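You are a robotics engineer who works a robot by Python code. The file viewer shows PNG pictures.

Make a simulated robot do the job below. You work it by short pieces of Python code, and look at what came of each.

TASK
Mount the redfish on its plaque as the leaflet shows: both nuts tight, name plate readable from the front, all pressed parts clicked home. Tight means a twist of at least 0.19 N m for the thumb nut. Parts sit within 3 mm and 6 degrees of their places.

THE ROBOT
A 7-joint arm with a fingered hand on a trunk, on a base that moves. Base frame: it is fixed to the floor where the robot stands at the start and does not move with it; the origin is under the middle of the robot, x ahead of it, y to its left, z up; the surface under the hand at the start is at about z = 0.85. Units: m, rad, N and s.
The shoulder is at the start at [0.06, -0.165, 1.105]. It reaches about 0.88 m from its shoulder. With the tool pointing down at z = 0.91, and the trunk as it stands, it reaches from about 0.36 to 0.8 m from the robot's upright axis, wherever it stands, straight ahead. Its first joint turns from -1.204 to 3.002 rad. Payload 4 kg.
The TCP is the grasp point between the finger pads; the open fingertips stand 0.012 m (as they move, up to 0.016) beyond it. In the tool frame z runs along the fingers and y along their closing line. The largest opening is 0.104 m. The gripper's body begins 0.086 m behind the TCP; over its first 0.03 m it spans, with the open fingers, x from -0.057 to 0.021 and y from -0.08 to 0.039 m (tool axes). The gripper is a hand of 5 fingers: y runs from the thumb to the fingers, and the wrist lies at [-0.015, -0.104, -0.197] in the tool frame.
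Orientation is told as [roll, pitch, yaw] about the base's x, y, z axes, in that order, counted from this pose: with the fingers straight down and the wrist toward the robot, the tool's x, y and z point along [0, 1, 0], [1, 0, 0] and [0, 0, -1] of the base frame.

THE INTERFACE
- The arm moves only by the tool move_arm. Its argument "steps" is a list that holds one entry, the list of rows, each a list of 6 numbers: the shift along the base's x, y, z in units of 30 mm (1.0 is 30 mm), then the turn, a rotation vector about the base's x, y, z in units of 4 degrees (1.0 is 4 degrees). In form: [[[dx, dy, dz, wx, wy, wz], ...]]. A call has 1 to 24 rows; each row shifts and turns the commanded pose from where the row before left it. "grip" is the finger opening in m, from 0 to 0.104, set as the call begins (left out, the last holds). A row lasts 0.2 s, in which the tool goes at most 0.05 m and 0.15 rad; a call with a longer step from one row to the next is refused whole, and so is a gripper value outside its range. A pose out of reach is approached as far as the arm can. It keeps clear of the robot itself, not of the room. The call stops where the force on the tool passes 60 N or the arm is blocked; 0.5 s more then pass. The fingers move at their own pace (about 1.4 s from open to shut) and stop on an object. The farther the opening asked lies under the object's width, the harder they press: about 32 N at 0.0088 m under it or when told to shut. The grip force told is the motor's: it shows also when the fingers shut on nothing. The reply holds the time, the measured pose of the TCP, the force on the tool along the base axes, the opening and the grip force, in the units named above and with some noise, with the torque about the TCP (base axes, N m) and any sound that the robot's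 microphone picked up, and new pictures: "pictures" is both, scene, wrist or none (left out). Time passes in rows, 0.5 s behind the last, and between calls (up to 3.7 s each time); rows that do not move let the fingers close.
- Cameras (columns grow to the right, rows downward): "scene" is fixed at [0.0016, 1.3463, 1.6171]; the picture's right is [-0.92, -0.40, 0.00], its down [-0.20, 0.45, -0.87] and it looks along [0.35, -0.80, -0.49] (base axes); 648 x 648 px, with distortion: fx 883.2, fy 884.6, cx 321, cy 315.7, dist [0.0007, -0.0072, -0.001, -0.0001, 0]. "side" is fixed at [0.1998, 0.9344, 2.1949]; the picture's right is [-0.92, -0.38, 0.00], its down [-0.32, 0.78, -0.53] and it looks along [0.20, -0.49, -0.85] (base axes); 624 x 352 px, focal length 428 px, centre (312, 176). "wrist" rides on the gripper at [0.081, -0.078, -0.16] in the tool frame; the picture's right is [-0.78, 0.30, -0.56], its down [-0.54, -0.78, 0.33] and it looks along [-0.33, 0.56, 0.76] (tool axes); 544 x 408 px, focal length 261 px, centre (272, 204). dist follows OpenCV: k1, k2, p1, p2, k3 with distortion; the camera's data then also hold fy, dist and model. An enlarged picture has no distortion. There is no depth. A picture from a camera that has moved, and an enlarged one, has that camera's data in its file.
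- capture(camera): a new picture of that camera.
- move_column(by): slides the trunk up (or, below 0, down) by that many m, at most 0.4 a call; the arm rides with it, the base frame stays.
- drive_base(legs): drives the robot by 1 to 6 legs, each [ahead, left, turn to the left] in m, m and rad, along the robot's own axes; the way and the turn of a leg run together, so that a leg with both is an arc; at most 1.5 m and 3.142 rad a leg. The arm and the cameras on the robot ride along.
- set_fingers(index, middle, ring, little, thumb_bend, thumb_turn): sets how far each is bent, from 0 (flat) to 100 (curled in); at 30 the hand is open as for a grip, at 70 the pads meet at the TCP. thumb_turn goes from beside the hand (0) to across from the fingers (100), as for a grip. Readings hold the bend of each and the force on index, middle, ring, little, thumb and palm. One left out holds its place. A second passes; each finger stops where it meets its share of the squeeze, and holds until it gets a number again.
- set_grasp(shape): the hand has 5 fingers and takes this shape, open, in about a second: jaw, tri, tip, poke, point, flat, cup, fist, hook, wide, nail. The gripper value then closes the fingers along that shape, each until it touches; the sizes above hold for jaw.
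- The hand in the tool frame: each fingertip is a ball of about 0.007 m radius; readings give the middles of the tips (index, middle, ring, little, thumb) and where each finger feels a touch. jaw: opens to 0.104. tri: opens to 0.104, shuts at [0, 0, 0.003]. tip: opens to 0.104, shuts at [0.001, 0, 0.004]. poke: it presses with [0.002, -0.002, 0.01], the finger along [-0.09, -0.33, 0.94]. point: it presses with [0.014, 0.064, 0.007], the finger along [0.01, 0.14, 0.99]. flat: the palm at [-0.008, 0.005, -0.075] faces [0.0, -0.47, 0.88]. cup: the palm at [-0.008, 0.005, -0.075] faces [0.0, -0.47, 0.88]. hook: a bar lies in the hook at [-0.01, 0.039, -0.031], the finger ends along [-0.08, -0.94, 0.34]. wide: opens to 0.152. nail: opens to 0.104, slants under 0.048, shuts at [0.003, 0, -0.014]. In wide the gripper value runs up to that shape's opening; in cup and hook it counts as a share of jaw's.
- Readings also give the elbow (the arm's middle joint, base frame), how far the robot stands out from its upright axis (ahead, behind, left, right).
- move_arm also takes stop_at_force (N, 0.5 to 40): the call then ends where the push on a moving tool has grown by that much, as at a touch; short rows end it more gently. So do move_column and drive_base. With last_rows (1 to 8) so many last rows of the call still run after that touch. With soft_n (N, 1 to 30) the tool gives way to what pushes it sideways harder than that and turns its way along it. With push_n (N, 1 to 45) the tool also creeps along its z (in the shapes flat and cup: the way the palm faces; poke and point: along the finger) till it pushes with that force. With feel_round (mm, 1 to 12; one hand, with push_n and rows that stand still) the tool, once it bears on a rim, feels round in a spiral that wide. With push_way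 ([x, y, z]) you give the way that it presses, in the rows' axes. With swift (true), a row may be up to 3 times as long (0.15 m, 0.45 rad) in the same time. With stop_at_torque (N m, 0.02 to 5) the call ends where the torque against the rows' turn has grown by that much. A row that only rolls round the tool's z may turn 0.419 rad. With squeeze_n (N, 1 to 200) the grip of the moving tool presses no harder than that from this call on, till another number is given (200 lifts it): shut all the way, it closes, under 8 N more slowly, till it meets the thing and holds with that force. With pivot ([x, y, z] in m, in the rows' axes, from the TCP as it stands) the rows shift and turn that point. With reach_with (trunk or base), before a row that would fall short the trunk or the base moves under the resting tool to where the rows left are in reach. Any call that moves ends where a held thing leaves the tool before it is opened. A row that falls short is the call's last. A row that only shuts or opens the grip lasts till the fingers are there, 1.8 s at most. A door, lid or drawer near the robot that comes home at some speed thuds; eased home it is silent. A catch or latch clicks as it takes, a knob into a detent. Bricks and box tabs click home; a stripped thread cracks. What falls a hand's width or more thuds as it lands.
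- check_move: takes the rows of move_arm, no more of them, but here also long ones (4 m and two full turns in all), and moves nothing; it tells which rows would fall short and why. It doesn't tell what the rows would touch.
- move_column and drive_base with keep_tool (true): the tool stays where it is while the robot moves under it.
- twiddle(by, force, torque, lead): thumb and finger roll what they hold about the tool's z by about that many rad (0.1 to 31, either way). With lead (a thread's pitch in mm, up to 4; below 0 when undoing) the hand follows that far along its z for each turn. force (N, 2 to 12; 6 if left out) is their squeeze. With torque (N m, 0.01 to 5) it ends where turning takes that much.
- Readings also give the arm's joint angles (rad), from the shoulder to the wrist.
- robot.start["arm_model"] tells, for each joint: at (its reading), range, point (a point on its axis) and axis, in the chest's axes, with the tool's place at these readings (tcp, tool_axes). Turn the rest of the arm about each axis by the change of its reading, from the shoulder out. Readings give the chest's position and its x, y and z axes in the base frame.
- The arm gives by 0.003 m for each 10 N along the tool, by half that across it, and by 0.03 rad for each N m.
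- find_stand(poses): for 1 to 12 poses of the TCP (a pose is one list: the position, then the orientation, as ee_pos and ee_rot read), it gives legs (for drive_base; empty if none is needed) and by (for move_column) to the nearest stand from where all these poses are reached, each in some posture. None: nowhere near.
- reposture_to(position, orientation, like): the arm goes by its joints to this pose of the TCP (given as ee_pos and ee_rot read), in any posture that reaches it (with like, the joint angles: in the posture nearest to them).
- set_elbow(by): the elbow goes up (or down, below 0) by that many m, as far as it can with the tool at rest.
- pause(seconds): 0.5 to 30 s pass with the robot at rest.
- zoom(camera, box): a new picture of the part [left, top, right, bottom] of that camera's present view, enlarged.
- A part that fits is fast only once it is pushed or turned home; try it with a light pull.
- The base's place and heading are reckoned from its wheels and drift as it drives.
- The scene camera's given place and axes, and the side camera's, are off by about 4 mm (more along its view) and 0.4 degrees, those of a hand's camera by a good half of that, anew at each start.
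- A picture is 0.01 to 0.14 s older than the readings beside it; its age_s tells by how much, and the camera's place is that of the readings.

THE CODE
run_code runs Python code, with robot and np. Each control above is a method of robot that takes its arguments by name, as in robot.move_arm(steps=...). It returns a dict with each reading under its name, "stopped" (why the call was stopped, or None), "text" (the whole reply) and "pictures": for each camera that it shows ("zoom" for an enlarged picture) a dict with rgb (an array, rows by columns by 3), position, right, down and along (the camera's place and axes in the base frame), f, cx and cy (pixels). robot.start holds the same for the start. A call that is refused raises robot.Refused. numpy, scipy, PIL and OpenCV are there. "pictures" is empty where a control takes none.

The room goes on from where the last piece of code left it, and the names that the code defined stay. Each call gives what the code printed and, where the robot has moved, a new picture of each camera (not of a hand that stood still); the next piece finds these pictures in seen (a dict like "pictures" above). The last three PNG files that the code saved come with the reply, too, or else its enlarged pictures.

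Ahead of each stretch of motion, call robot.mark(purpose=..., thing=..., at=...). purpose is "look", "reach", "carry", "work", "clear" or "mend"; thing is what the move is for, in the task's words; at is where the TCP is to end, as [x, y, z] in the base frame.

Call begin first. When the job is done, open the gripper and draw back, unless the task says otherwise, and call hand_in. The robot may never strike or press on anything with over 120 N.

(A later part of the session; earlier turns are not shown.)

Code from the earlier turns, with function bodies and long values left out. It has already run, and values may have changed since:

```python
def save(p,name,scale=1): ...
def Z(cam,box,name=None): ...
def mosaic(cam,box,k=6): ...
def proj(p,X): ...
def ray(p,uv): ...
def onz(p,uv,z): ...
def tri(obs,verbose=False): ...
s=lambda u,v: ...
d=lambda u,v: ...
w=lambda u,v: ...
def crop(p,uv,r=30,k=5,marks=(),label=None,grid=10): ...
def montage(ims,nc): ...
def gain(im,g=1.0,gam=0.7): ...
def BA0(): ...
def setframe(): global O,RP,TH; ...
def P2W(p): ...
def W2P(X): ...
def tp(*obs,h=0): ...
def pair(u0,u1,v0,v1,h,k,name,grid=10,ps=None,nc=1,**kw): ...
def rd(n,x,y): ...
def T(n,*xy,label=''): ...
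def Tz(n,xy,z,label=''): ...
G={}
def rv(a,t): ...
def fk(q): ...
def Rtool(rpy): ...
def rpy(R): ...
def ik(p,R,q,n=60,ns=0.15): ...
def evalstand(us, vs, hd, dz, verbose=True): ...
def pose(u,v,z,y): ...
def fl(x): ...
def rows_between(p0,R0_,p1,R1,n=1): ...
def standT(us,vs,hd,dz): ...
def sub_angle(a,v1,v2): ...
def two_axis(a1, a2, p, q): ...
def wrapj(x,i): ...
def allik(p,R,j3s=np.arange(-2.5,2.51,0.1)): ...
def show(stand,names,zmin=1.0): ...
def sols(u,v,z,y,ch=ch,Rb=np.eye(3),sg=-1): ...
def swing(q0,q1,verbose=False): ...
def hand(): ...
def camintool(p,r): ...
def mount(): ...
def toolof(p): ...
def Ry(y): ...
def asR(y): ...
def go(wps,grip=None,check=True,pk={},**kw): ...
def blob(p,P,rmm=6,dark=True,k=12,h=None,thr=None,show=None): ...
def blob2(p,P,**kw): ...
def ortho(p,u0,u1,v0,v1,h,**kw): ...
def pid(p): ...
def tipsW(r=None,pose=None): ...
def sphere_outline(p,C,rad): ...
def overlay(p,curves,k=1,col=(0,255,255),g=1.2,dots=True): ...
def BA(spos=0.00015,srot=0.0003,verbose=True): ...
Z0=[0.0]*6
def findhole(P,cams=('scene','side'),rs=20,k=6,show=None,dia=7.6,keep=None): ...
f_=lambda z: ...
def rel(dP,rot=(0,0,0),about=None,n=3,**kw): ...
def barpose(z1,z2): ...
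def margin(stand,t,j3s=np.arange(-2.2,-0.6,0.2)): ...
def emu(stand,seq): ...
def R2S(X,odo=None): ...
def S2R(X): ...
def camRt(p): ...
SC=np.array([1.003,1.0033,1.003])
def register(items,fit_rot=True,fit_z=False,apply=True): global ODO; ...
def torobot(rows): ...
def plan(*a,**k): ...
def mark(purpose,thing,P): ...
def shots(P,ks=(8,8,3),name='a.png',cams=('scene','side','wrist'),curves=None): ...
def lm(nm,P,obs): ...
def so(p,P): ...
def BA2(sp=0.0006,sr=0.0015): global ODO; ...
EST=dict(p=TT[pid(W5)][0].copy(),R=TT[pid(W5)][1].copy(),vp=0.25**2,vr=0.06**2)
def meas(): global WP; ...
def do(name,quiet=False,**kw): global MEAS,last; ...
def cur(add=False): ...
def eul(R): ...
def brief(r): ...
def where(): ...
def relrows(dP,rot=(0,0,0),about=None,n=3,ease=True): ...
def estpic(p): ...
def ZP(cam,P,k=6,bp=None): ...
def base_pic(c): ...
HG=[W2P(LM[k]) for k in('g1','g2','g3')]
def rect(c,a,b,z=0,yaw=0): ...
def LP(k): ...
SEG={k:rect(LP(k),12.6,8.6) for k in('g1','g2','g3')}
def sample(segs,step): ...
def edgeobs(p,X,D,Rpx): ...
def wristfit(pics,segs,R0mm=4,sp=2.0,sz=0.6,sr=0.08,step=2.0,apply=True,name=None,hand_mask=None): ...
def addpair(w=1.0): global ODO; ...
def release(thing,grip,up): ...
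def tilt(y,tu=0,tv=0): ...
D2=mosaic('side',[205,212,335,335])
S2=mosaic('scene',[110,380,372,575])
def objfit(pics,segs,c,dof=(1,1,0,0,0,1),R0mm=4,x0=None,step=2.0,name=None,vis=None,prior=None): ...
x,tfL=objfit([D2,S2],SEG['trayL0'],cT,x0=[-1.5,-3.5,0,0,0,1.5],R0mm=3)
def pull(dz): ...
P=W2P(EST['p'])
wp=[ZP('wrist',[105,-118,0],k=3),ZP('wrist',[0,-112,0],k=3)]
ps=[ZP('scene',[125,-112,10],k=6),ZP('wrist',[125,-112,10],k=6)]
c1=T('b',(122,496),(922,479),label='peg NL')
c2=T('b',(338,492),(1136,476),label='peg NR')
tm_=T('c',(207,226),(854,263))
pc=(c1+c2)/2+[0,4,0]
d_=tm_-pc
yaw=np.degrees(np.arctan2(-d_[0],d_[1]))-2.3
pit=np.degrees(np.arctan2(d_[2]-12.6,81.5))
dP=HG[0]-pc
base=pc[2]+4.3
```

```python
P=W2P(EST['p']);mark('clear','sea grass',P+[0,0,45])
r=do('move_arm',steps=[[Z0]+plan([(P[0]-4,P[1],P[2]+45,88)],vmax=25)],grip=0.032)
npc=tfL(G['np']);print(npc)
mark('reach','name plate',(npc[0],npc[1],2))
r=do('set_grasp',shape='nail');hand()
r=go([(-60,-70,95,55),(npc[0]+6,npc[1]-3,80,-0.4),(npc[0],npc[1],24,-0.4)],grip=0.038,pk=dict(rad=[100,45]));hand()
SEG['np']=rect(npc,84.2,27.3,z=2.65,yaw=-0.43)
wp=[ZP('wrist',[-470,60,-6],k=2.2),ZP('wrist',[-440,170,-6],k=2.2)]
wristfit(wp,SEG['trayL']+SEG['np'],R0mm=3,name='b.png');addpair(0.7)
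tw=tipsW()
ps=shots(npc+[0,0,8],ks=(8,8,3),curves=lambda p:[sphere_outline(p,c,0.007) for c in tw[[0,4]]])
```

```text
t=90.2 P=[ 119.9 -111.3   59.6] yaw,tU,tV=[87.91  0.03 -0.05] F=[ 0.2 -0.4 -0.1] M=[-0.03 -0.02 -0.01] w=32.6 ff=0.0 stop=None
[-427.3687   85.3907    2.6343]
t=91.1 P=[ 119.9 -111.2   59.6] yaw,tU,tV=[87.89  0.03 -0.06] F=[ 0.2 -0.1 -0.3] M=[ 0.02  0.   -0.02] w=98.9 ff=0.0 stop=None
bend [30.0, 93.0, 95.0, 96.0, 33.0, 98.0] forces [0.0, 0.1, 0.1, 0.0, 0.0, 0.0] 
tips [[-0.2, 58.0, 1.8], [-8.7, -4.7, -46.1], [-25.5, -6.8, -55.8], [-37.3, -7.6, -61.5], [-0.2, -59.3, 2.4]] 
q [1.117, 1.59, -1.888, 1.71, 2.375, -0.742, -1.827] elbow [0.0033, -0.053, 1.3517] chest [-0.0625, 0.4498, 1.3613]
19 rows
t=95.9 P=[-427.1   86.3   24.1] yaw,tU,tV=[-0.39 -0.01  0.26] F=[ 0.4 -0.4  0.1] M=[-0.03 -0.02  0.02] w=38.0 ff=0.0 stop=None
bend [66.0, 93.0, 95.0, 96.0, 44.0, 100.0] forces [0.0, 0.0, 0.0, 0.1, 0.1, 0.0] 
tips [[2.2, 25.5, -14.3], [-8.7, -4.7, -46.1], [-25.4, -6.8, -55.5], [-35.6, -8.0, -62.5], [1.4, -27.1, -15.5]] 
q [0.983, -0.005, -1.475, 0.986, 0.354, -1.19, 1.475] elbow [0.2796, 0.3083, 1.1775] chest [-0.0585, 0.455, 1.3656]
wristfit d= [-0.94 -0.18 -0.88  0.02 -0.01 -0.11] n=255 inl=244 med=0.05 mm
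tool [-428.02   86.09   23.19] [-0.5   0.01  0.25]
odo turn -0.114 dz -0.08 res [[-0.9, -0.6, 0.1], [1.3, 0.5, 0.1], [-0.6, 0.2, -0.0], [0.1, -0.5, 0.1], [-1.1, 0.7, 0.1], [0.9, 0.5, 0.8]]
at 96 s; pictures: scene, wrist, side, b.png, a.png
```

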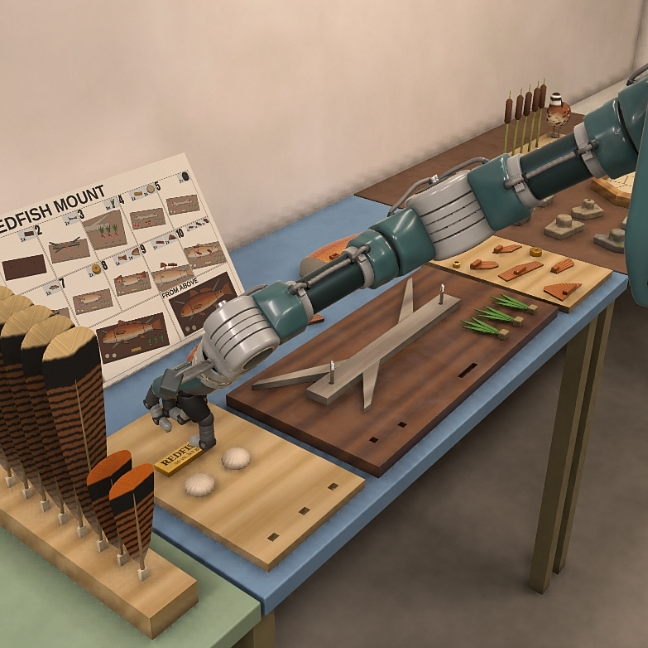

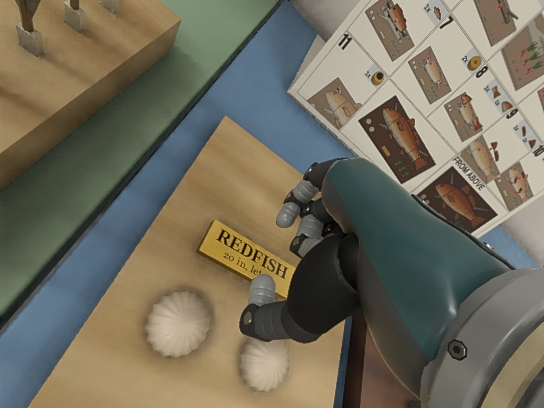

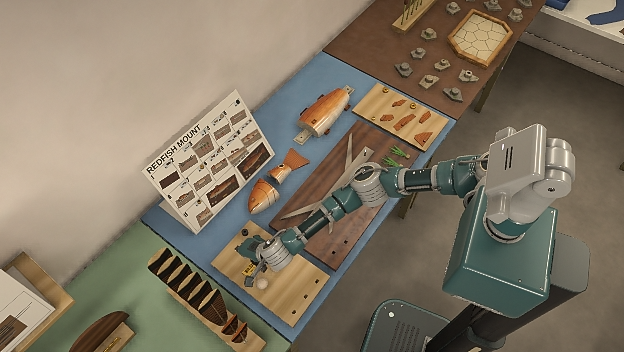

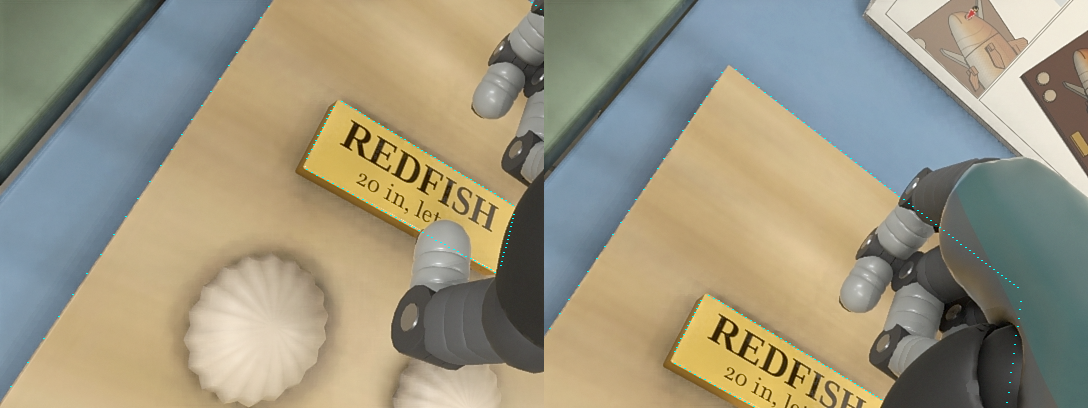

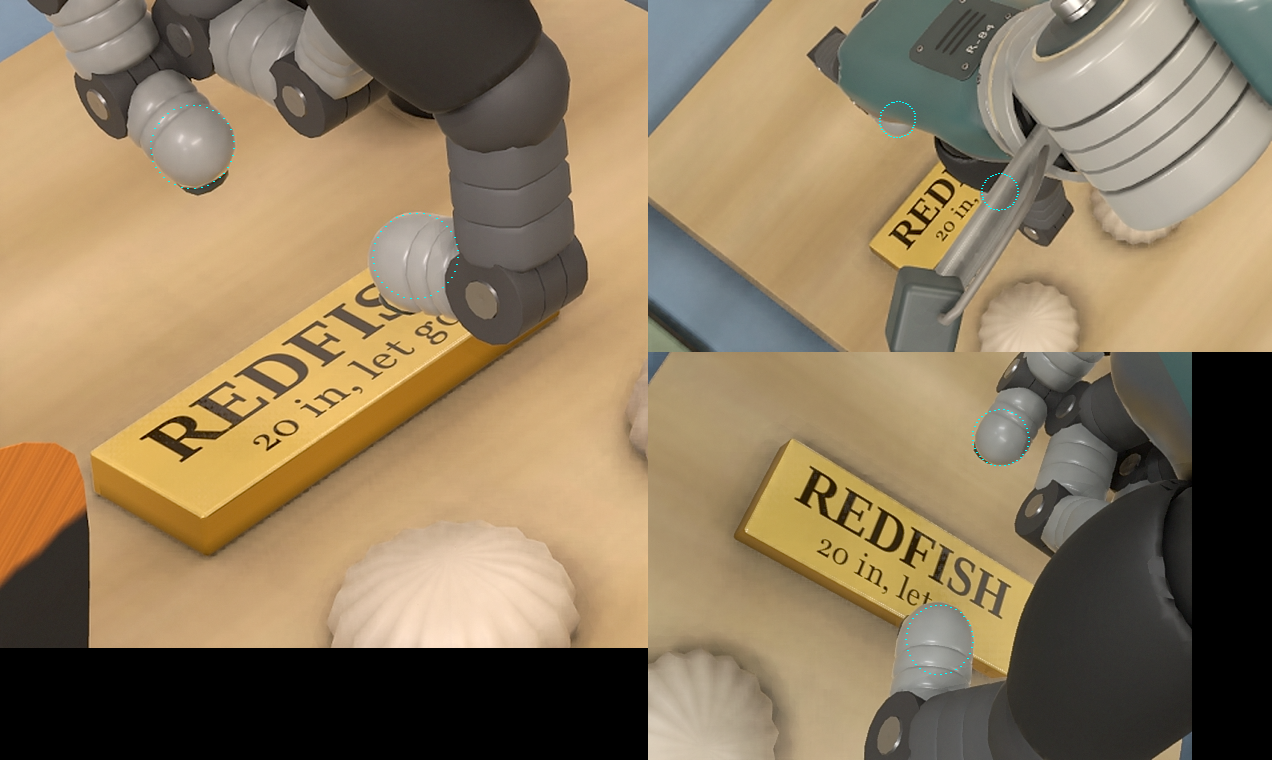

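```python
P=W2P(EST['p'])
rows=plan([(-422.4,86.1,5,-0.4),(-422.4,86.1,-15,-0.4)],vmax=5,acc=5,vend=2.5,rad=6)
r=do('move_arm',steps=[rows],stop_at_force=2.5);hand()
tw=tipsW()
ps=shots(npc+[0,0,0],ks=(9,8,3.5),curves=lambda p:[sphere_outline(p,c,0.007) for c in tw[[0,4]]])
```

```text
t=98.5 P=[-421.2   86.5  -12.4] yaw,tU,tV=[-0.41  0.29 -0.09] F=[ 0.6 -0.6  1. ] M=[0.01 0.03 0.  ] w=38.0 ff=0.1 stop=stopped in row 9: the force on the tool changed by as much as was asked; the commanded pose now lies on the row's line, as far along as the tool got
   > stopped in row 9: the force on the tool changed by as much as was asked; the commanded pose now lies on the row's line, as far along as the tool got
bend [66.0, 93.0, 95.0, 96.0, 44.0, 100.0] forces [0.2, 0.0, 0.0, 0.0, 0.0, 0.0] 
tips [[2.2, 25.5, -14.3], [-8.7, -4.7, -46.1], [-25.4, -6.8, -55.5], [-35.6, -8.0, -62.5], [1.4, -27.1, -15.5]] 
q [0.949, -0.035, -1.517, 0.88, 0.335, -1.101, 1.501] elbow [0.2723, 0.3213, 1.1685] chest [-0.0586, 0.455, 1.3654]
at 99 s; pictures: scene, wrist, side, a.png
```

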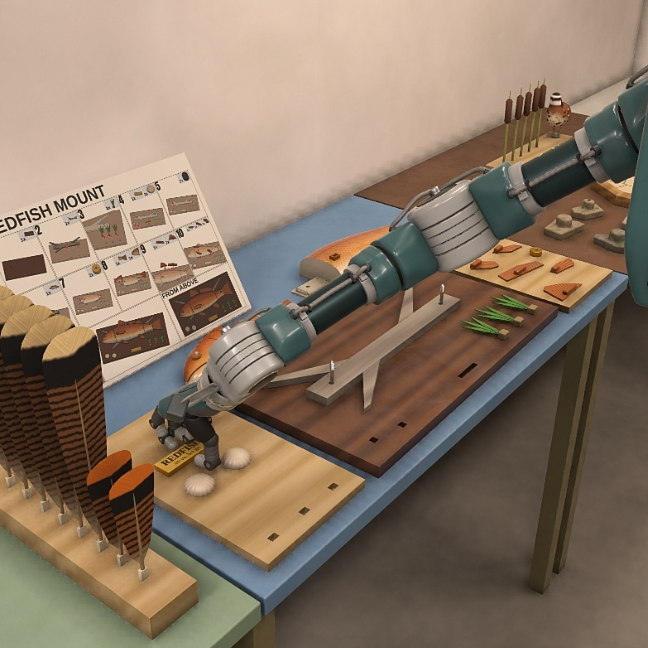

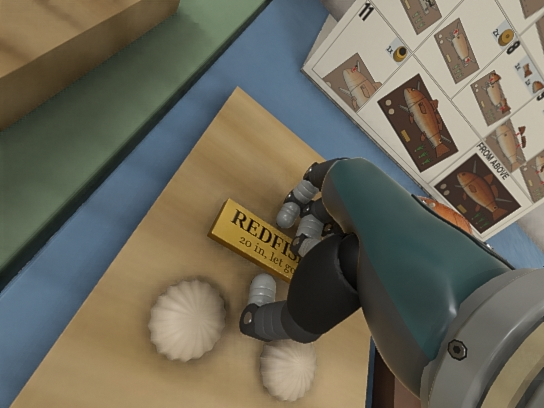

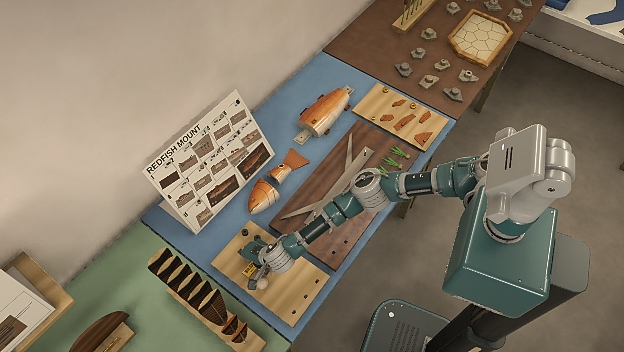

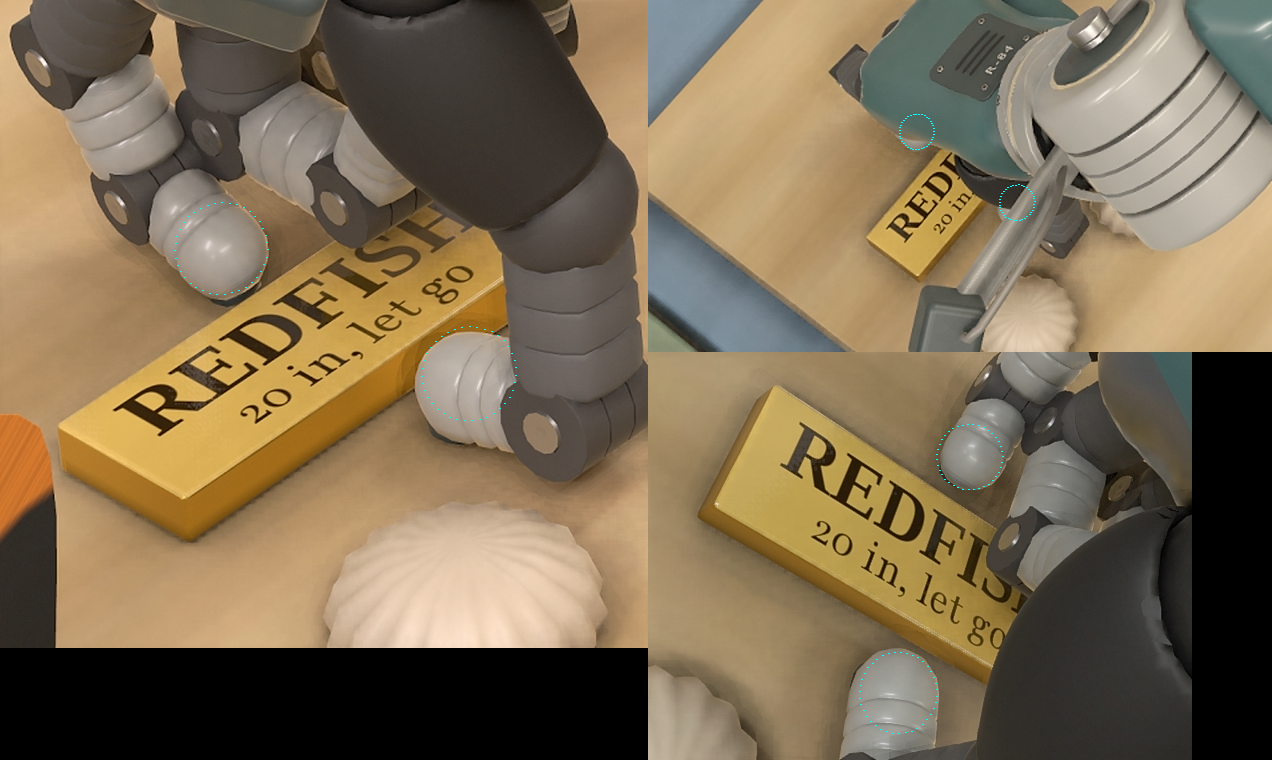

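```python
r=do('move_arm',steps=[[Z0,Z0]],grip=0.0,squeeze_n=9,push_n=2);hand()
tw=tipsW()
ps=shots(npc+[0,0,0],ks=(9,8,3.5),curves=lambda p:[sphere_outline(p,c,0.007) for c in tw[[0,4]]])
```

```text
t=99.8 P=[-421.7   85.   -12.8] yaw,tU,tV=[-0.46 -0.08 -0.3 ] F=[-0.5  1.3  2.3] M=[ 0.03 -0.    0.01] w=24.6 ff=8.9 stop=None
   > mean force: [0.45, -0.4, 2.13]
   > touch: [[0.0004, 0.0141, -0.0097], -, -, -, [0.0002, -0.0154, -0.0123]]
bend [72.0, 95.0, 97.0, 99.0, 50.0, 100.0] forces [9.6, 0.0, 0.1, 0.1, 7.6, 0.0] 
tips [[2.2, 18.9, -14.1], [-9.8, -3.0, -51.0], [-24.9, -6.9, -59.4], [-35.8, -8.0, -64.3], [1.9, -21.1, -16.0]] 
q [0.949, -0.04, -1.515, 0.869, 0.342, -1.101, 1.492] elbow [0.2725, 0.3204, 1.1682] chest [-0.0587, 0.4549, 1.3654]
at 100 s; pictures: scene, wrist, side, a.png
```

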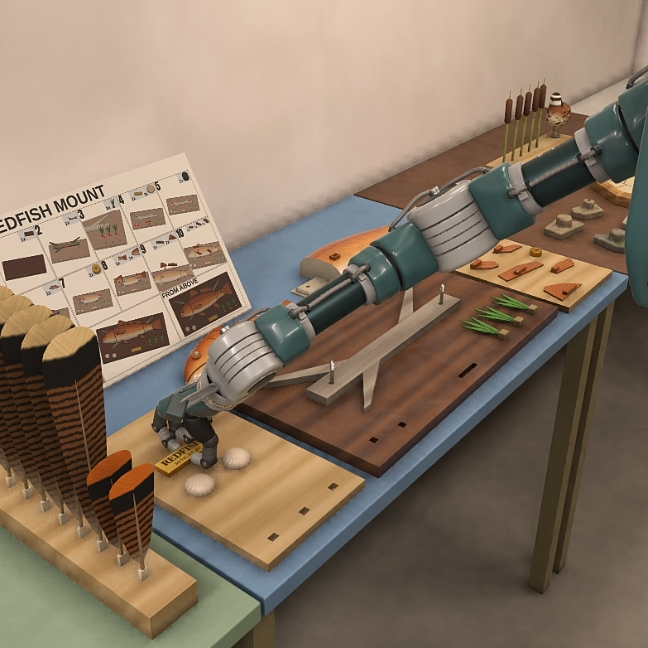

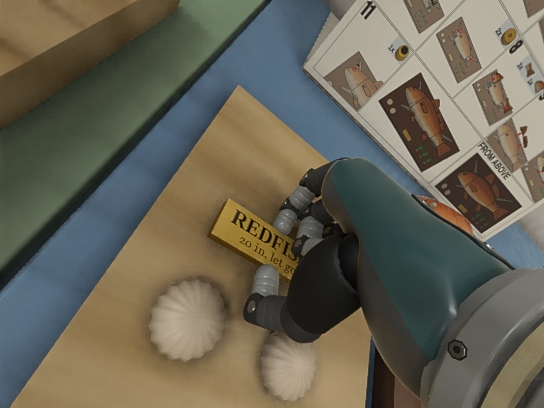

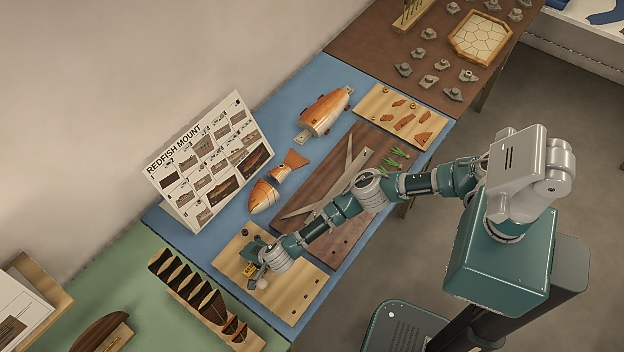

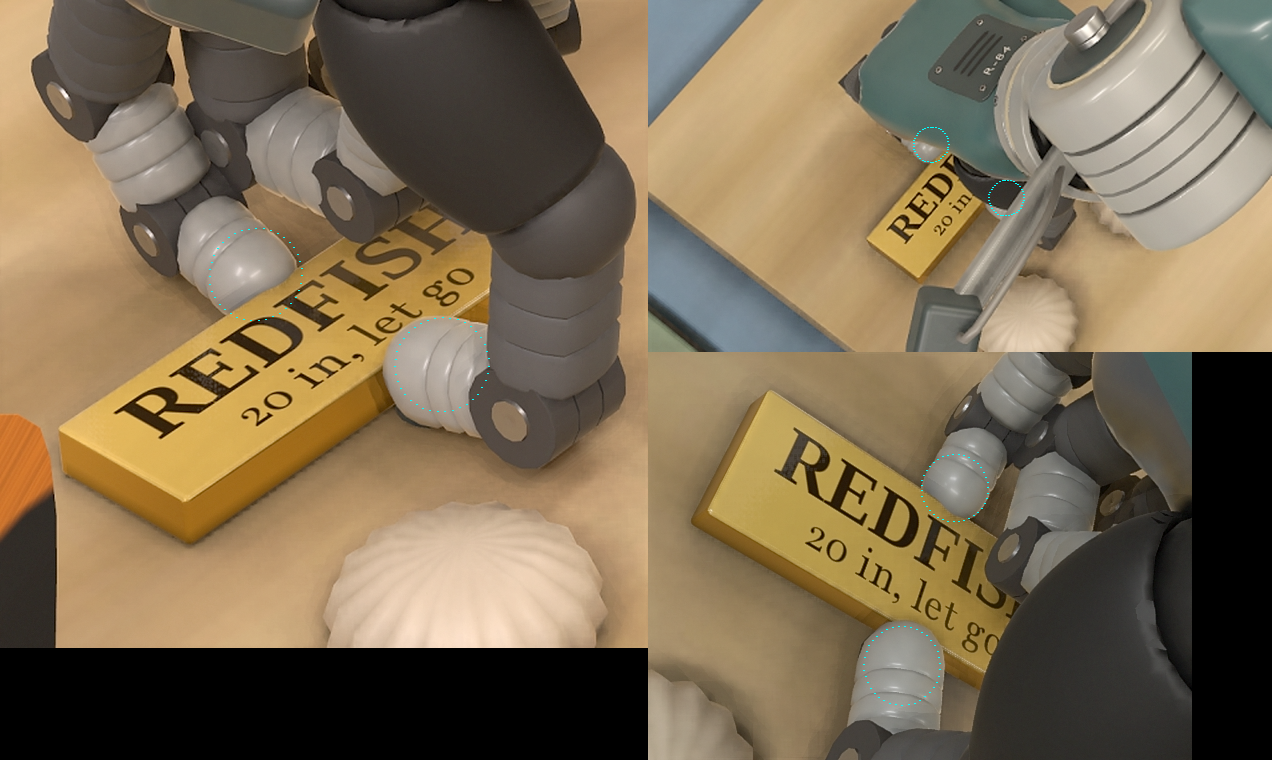

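```python
P=W2P(EST['p']);mark('carry','name plate',(5.7,-115.6,-6.7))
r=go([(P[0],P[1],62,-0.4),(-230,-50,64,0),(4,-115.4,50,0),(5.7,-115.6,7.5,0)],pk=dict(rad=[40,90,30],acc=10));hand()
wp=[ZP('wrist',[-60,-120,0],k=2.5),ZP('wrist',[-200,-110,0],k=3),ZP('wrist',[60,-135,0],k=3)]
wristfit(wp,SEG['h1']+SEG['h2']+SEG['plaque'][:2],R0mm=3);addpair()
ps=shots([0,-115,15],ks=(7,7,3))
```

```text
19 rows
t=104.1 P=[   6.5 -116.4    7.5] yaw,tU,tV=[0.09 0.07 0.04] F=[-0.6 -0.1  0.5] M=[ 0.01  0.   -0.04] w=22.4 ff=8.6 stop=None
   > touch: [[0.0006, 0.0145, -0.0109], -, -, -, [0.0011, -0.0147, -0.012]]
bend [72.0, 100.0, 100.0, 100.0, 50.0, 100.0] forces [8.6, 0.0, 0.1, 0.1, 8.8, 0.0] 
tips [[3.2, 17.9, -12.9], [-9.0, -2.0, -57.9], [-25.3, -4.4, -65.2], [-36.4, -3.9, -71.7], [1.6, -20.4, -15.4]] 
q [0.607, 1.316, -1.669, 2.162, -0.143, -0.99, 1.869] elbow [0.0513, -0.0323, 1.2786] chest [-0.0613, 0.4493, 1.3627]
wristfit d= [-0.   -0.32 -0.01 -0.    0.01 -0.07] n=26 inl=23 med=0.09 mm
tool [   6.51 -116.72    7.46] [0.02 0.07 0.05]
odo turn -0.114 dz -0.08 res [[1.2, 0.5, 0.1], [-0.7, 0.2, -0.0], [0.1, -0.5, 0.1], [-1.2, 0.7, 0.1], [0.9, 0.5, 0.8], [0.3, 0.0, -0.0]]
at 104 s; pictures: scene, wrist, side, a.png
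```

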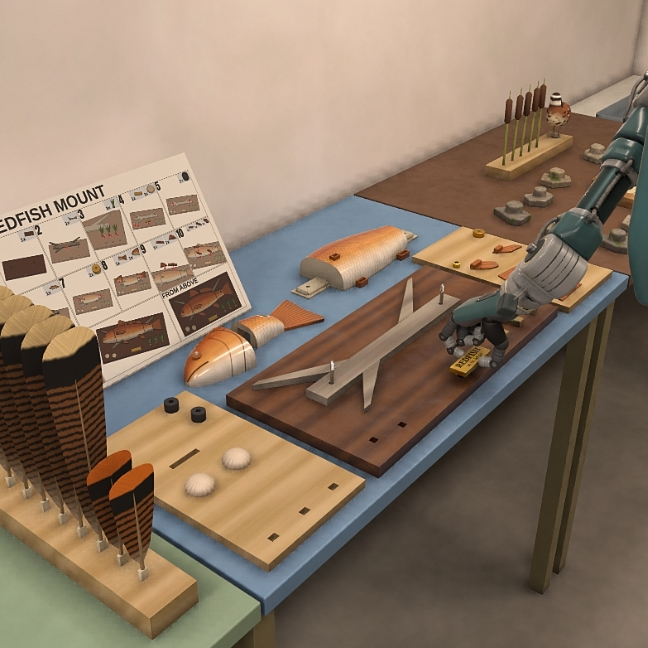

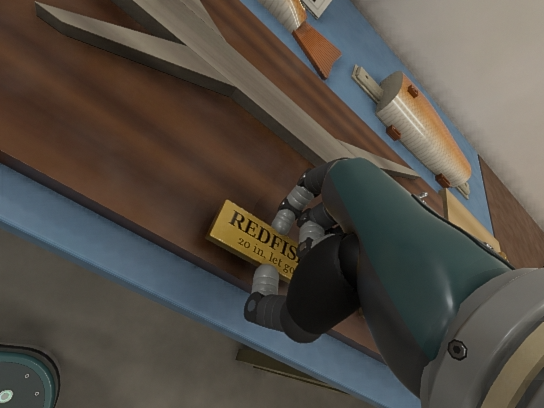

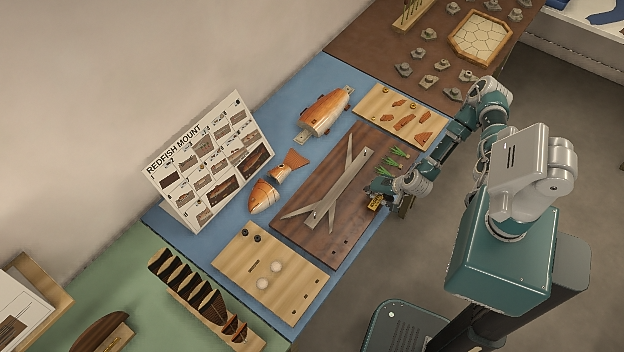

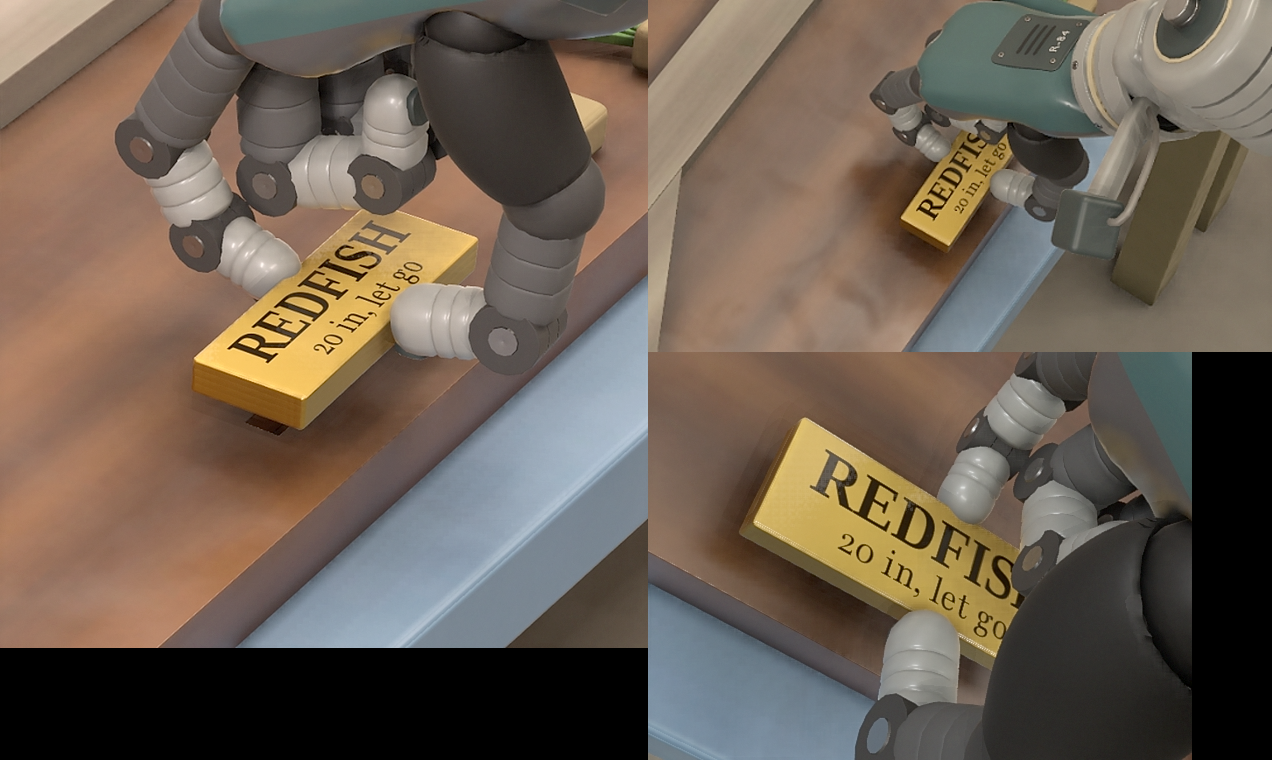

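```python
def box_segs(c,a,b,ztop,h,yaw=0):
    t=rect(c,a,b,ztop,yaw);bt=rect(c,a,b,ztop-h,yaw)
    return t+[bt[0],bt[3]]+[(t[0][0],bt[0][0]),(t[3][0],bt[3][0]),(t[1][0],bt[1][0])]
ts=[ZP('side',[-427,85,-6]),ZP('scene',[-427,85,-6])]
objfit(ts,rect(npc,51.2,9.2,-6.1,-0.43),npc,R0mm=2)
m=box_segs(npc,84.2,27.3,2.65,8.7,-0.43)
objfit([D2,S2],m,npc,dof=(1,1,1,1,1,1),R0mm=1.5)
ps=[ZP('side',[0,-115,18]),ZP('scene',[0,-115,18])]
c0=np.array([0.8,-116.3,22.9]);m=box_segs(c0,84.2,27.3,22.9,8.7)
x,tf=objfit(ps,m,c0,dof=(1,1,1,1,1,1),R0mm=3,name='a.png');print(tf(c0),tf(c0-[0,0,15]))
```

```text
objfit [-0.14 -0.55  0.    0.    0.   -0.19] ['side n=58 inl=58 med=0.01', 'scene n=58 inl=58 med=0.07']
objfit [-0.07 -0.07  0.02  0.89  0.33  0.12] ['side n=177 inl=173 med=0.00', 'scene n=177 inl=164 med=0.05']
objfit [ 0.49 -0.99 -0.57  1.44 -0.11  1.42] ['side n=140 inl=94 med=0.25', 'scene n=156 inl=131 med=0.08']
[   1.2887 -117.293    22.3288] [   1.3132 -116.9151    7.3336]
at 104 s; pictures: a.png
```

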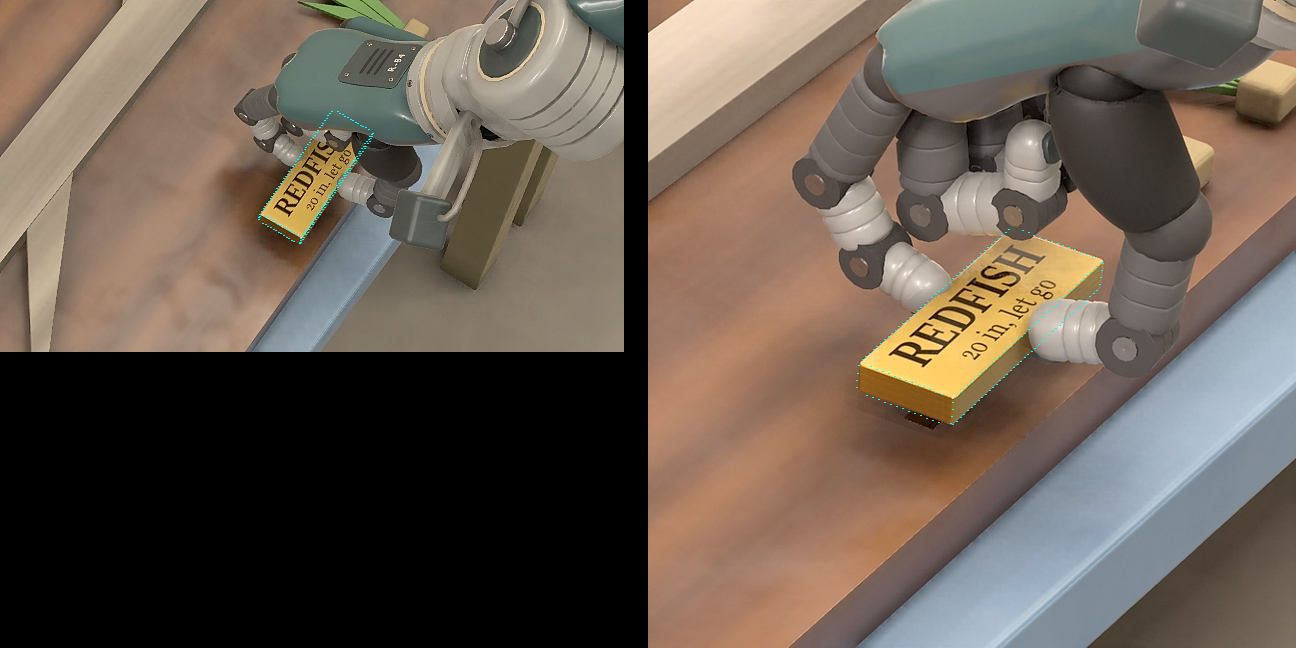

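```python
mark('work','name plate',(5.2,-115.1,-6.3))
rows=relrows([-1.25,1.6,-4.5],rot=(-0.6,0.2,-1.35),about=tf(c0-[0,0,15]),n=3)+relrows([0,0,-10.8],n=6,ease=False)
r=do('move_arm',steps=[rows],stop_at_force=9);hand()
ps=shots([0,-115,5],ks=(7,7,3))
```

```text
t=106.2 P=[   5.9 -113.9   -6.3] yaw,tU,tV=[-1.09 -0.39  0.21] F=[ 1.3 -1.   4.9] M=[ 0.06 -0.02 -0.01] w=23.0 ff=9.1 stop=None
   > touch: [[-0.0005, 0.0135, -0.0098], -, -, -, [-0.0004, -0.0155, -0.0123]]
   > heard: snap
bend [72.0, 100.0, 100.0, 100.0, 50.0, 100.0] forces [10.3, 0.0, 0.0, 0.1, 11.1, 0.0] 
tips [[2.4, 18.1, -14.6], [-9.0, -2.0, -57.9], [-25.3, -4.4, -65.2], [-36.4, -3.9, -71.7], [1.6, -20.4, -15.4]] 
q [0.593, 1.279, -1.663, 2.115, -0.14, -0.988, 1.89] elbow [0.0561, -0.033, 1.2644] chest [-0.0618, 0.4491, 1.3628]
at 106 s; pictures: scene, wrist, side, a.png
```

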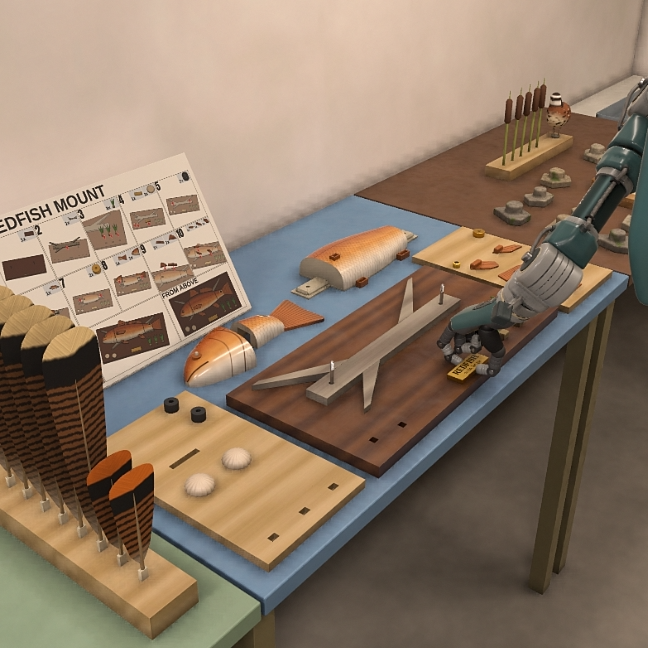

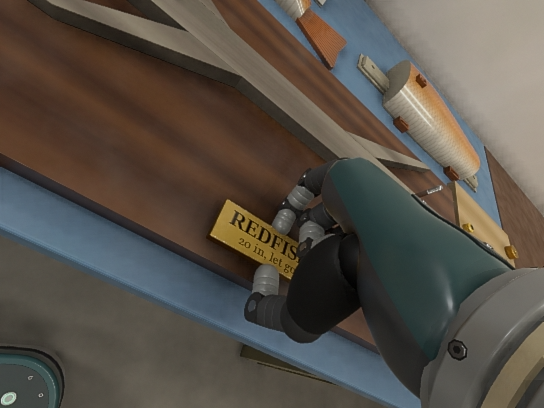

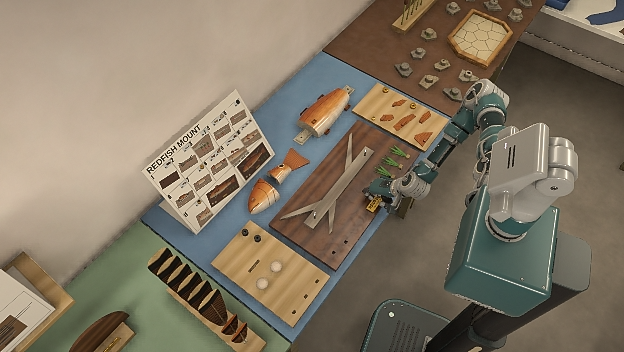

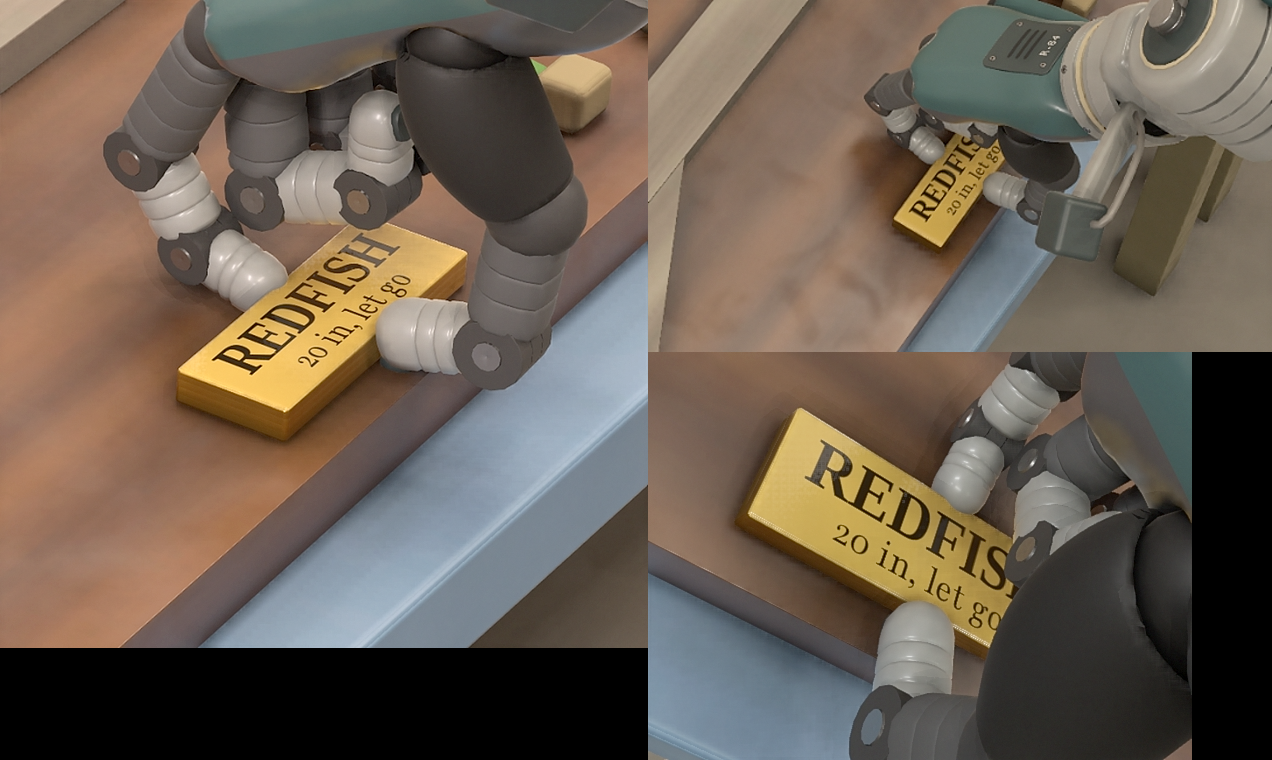

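```python
shL=tfL(np.array([-456.4,31,9.0])*SC);shR=tfL(np.array([-386.2,28.4,9.0])*SC);print(shL,shR)
def tcp_for(c,yaw,off=(1.8,-0.8)):
    """TCP (u,v) that puts the tool point off (x,y) over c"""
    R=RP.T@asR(yaw);return np.array(c[:2])-(R@np.array([off[0],off[1],0]))[:2]
fz=pull(2.8)
if fz<-1.0:
    release('name plate',0.047,40)
    t=tcp_for(shR,50);P=W2P(EST['p']);mark('reach','shell',(t[0],t[1],-12))
    r=go([(P[0],P[1],60,0),(-230,-45,65,30),(t[0]+3,t[1]-2,55,50),(t[0],t[1],16,50)],pk=dict(rad=[35,90,30]));hand()
    SEG['tslot']=rect(npc+[-0.14,-0.55,0],51.2,9.2,-6.1,-0.6)
    wp=[ZP('wrist',[-450,30,-6],k=2),ZP('wrist',[-340,-40,-6],k=2)]
    wristfit(wp,SEG['trayL']+SEG['tslot']+SEG['plaque'][:1],R0mm=3,name='a.png');addpair(0.7)
    pair(-415,-360,0,55,-6,9,'b.png',ps=[ZP('wrist',shR,k=4),D2,S2],nc=3,marks=[shR],grid=5)
    pair(-485,-430,0,55,-6,9,'c.png',ps=[ZP('wrist',shL,k=4),D2,S2],nc=3,marks=[shL],grid=5)
```

```text
[-458.8824   26.0077    9.027 ] [-388.427    25.3077    9.027 ]
t=107.1 P=[   5.4 -114.2   -5.8] yaw,tU,tV=[-1.04 -0.54  0.14] F=[ 1.8  0.7 -2.3] M=[-0.04  0.04  0.01] w=22.6 ff=9.2 stop=None
   > mean force: [0.56, -2.4, -2.51]
   > touch: [[0.0011, 0.0141, -0.0105], -, -, -, [0.0021, -0.015, -0.0144]]
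t=108.8 P=[   5.5 -114.1   -5.3] yaw,tU,tV=[-1.04 -0.57  0.16] F=[-0.2  0.8  0.5] M=[-0.01 -0.01  0.  ] w=47.5 ff=0.1 stop=None
   > mean force: [0.09, -0.49, -0.62]
16 rows
t=112.6 P=[-388.9   27.    16. ] yaw,tU,tV=[49.9   0.05  0.2 ] F=[-0.4  1.   0.2] M=[0.01 0.   0.  ] w=47.5 ff=0.0 stop=None
bend [61.0, 93.0, 95.0, 96.0, 39.0, 100.0] forces [0.0, 0.1, 0.1, 0.1, 0.0, 0.0] 
tips [[1.1, 30.5, -14.7], [-9.2, -3.3, -46.4], [-25.3, -7.2, -54.7], [-36.3, -7.8, -61.8], [0.9, -30.3, -13.6]] 
q [1.077, 0.34, -1.714, 1.381, 0.649, -0.677, 0.819] elbow [0.2818, 0.1951, 1.2095] chest [-0.0587, 0.4526, 1.3657]
wristfit d= [ 0.84  0.22  0.36  0.02  0.02 -0.1 ] n=156 inl=124 med=0.08 mm
tool [-388.09   27.23   16.41] [49.81  0.06  0.22]
odo turn -0.125 dz -0.06 res [[-0.6, 0.2, -0.0], [0.2, -0.5, 0.1], [-1.1, 0.7, 0.2], [1.0, 0.6, 0.9], [0.4, 0.0, 0.0], [-1.2, -0.2, -0.3]]
at 113 s; pictures: scene, wrist, side, a.png, b.png, c.png
```

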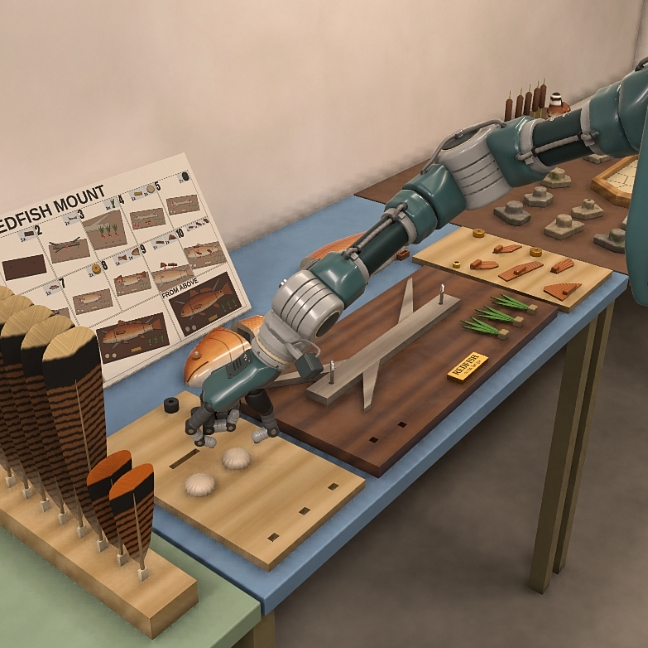

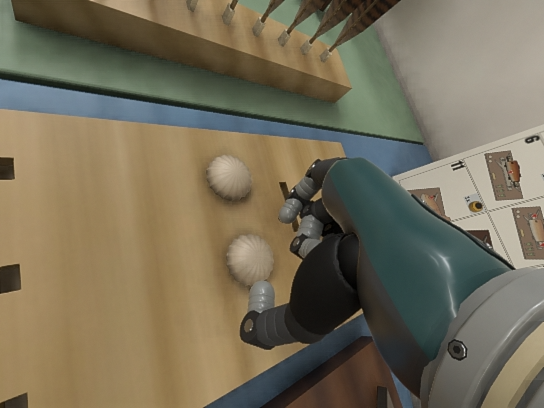

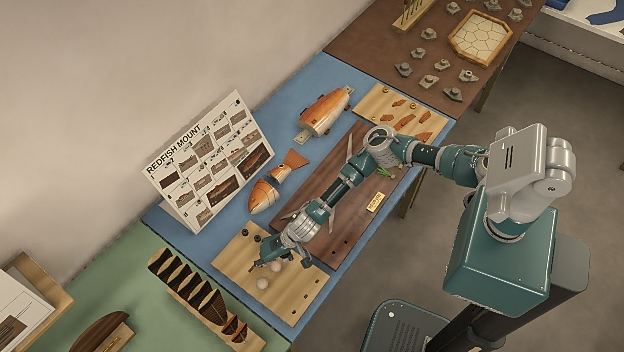

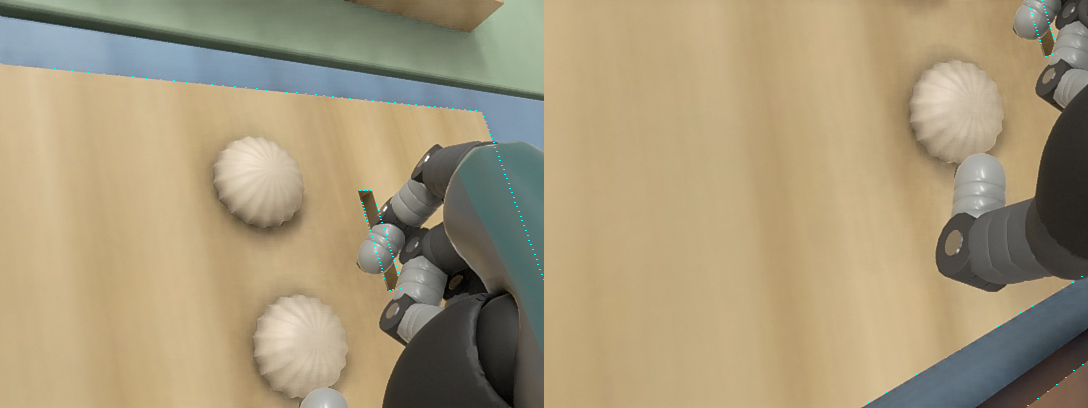

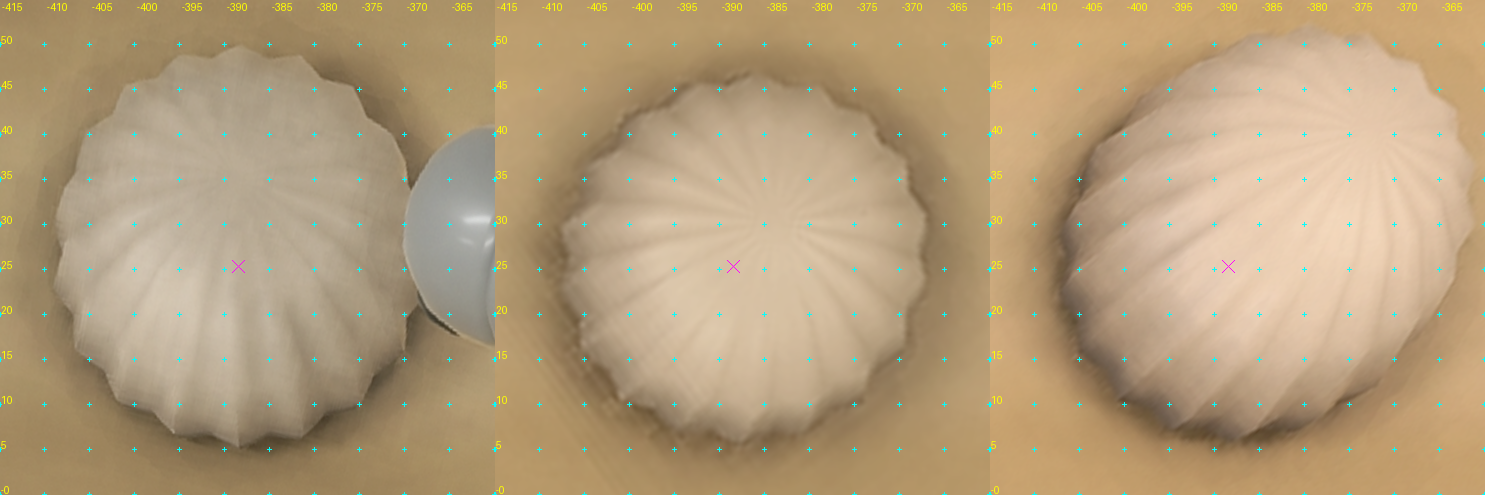

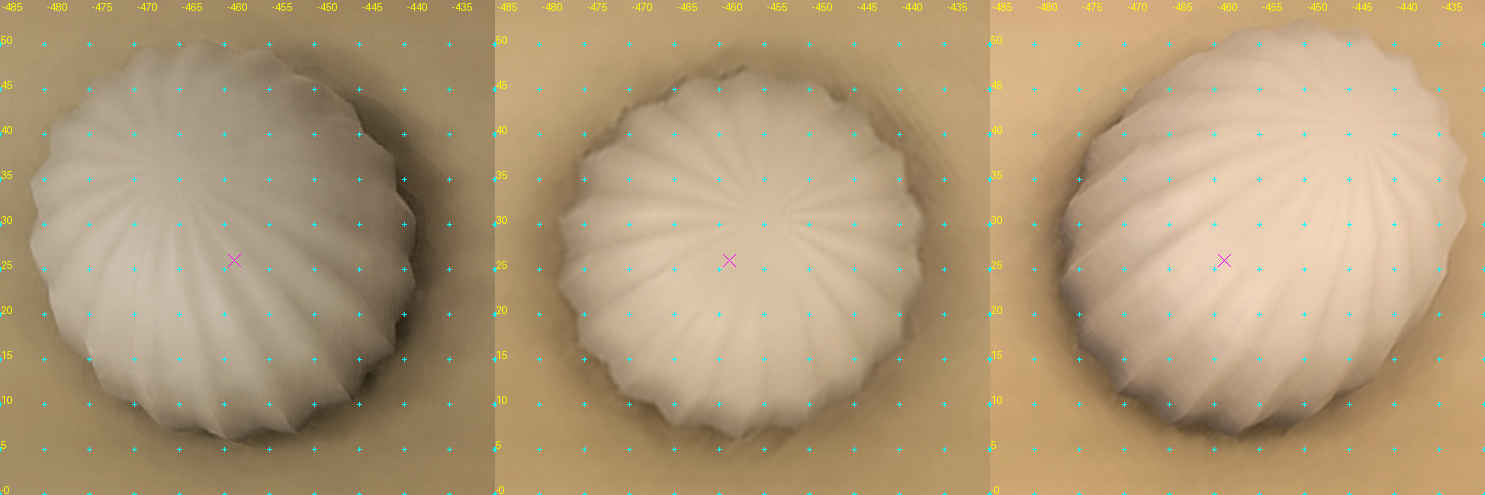

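```python
shR=np.array([-388.5,25.7,9.0]);shL=np.array([-458.7,26.3,9.0])
t=tcp_for(shR,49.5,(1.4,0.3))
rows=plan([(t[0],t[1],6,49.5),(t[0],t[1],-14.5,49.5)],vmax=5,acc=5,vend=2.5,rad=5)
r=do('move_arm',steps=[rows],stop_at_force=2.0)
if W2P(EST['p'])[2]<-10:
    r=do('move_arm',steps=[[Z0,Z0]],grip=0.0,squeeze_n=7,push_n=2.5);hand()
tw=tipsW()
ps=shots(shR+[0,0,-6],ks=(9,8,3.5))
```

```text
t=114.7 P=[-386.2   25.8  -10.9] yaw,tU,tV=[49.64 -0.22  0.07] F=[-0.5  0.3  0.2] M=[ 0.02 -0.01  0.02] w=47.5 ff=0.0 stop=stopped in row 7: the force on the tool changed by as much as was asked; the commanded pose now lies on the row's line, as far along as the tool got
   > stopped in row 7: the force on the tool changed by as much as was asked; the commanded pose now lies on the row's line, as far along as the tool got
t=116.8 P=[-387.2   26.8  -12.7] yaw,tU,tV=[49.68 -0.08  0.16] F=[ 0.3 -0.2  3.7] M=[-0.01  0.03  0.01] w=32.4 ff=7.0 stop=None
   > mean force: [-0.29, -0.62, 3.58]
   > touch: [[0.0018, 0.0182, -0.0107], -, -, -, [0.0004, -0.0204, -0.0104]]
bend [70.0, 100.0, 100.0, 100.0, 49.0, 100.0] forces [7.2, 0.1, 0.0, 0.0, 7.9, 0.0] 
tips [[2.3, 23.0, -13.9], [-8.7, -3.7, -56.8], [-25.0, -6.9, -63.5], [-36.1, -6.3, -70.5], [2.0, -25.0, -15.5]] 
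q [1.026, 0.311, -1.712, 1.297, 0.627, -0.627, 0.803] elbow [0.2775, 0.2047, 1.1931] chest [-0.0604, 0.4538, 1.3658]
at 117 s; pictures: scene, wrist, side, a.png
```

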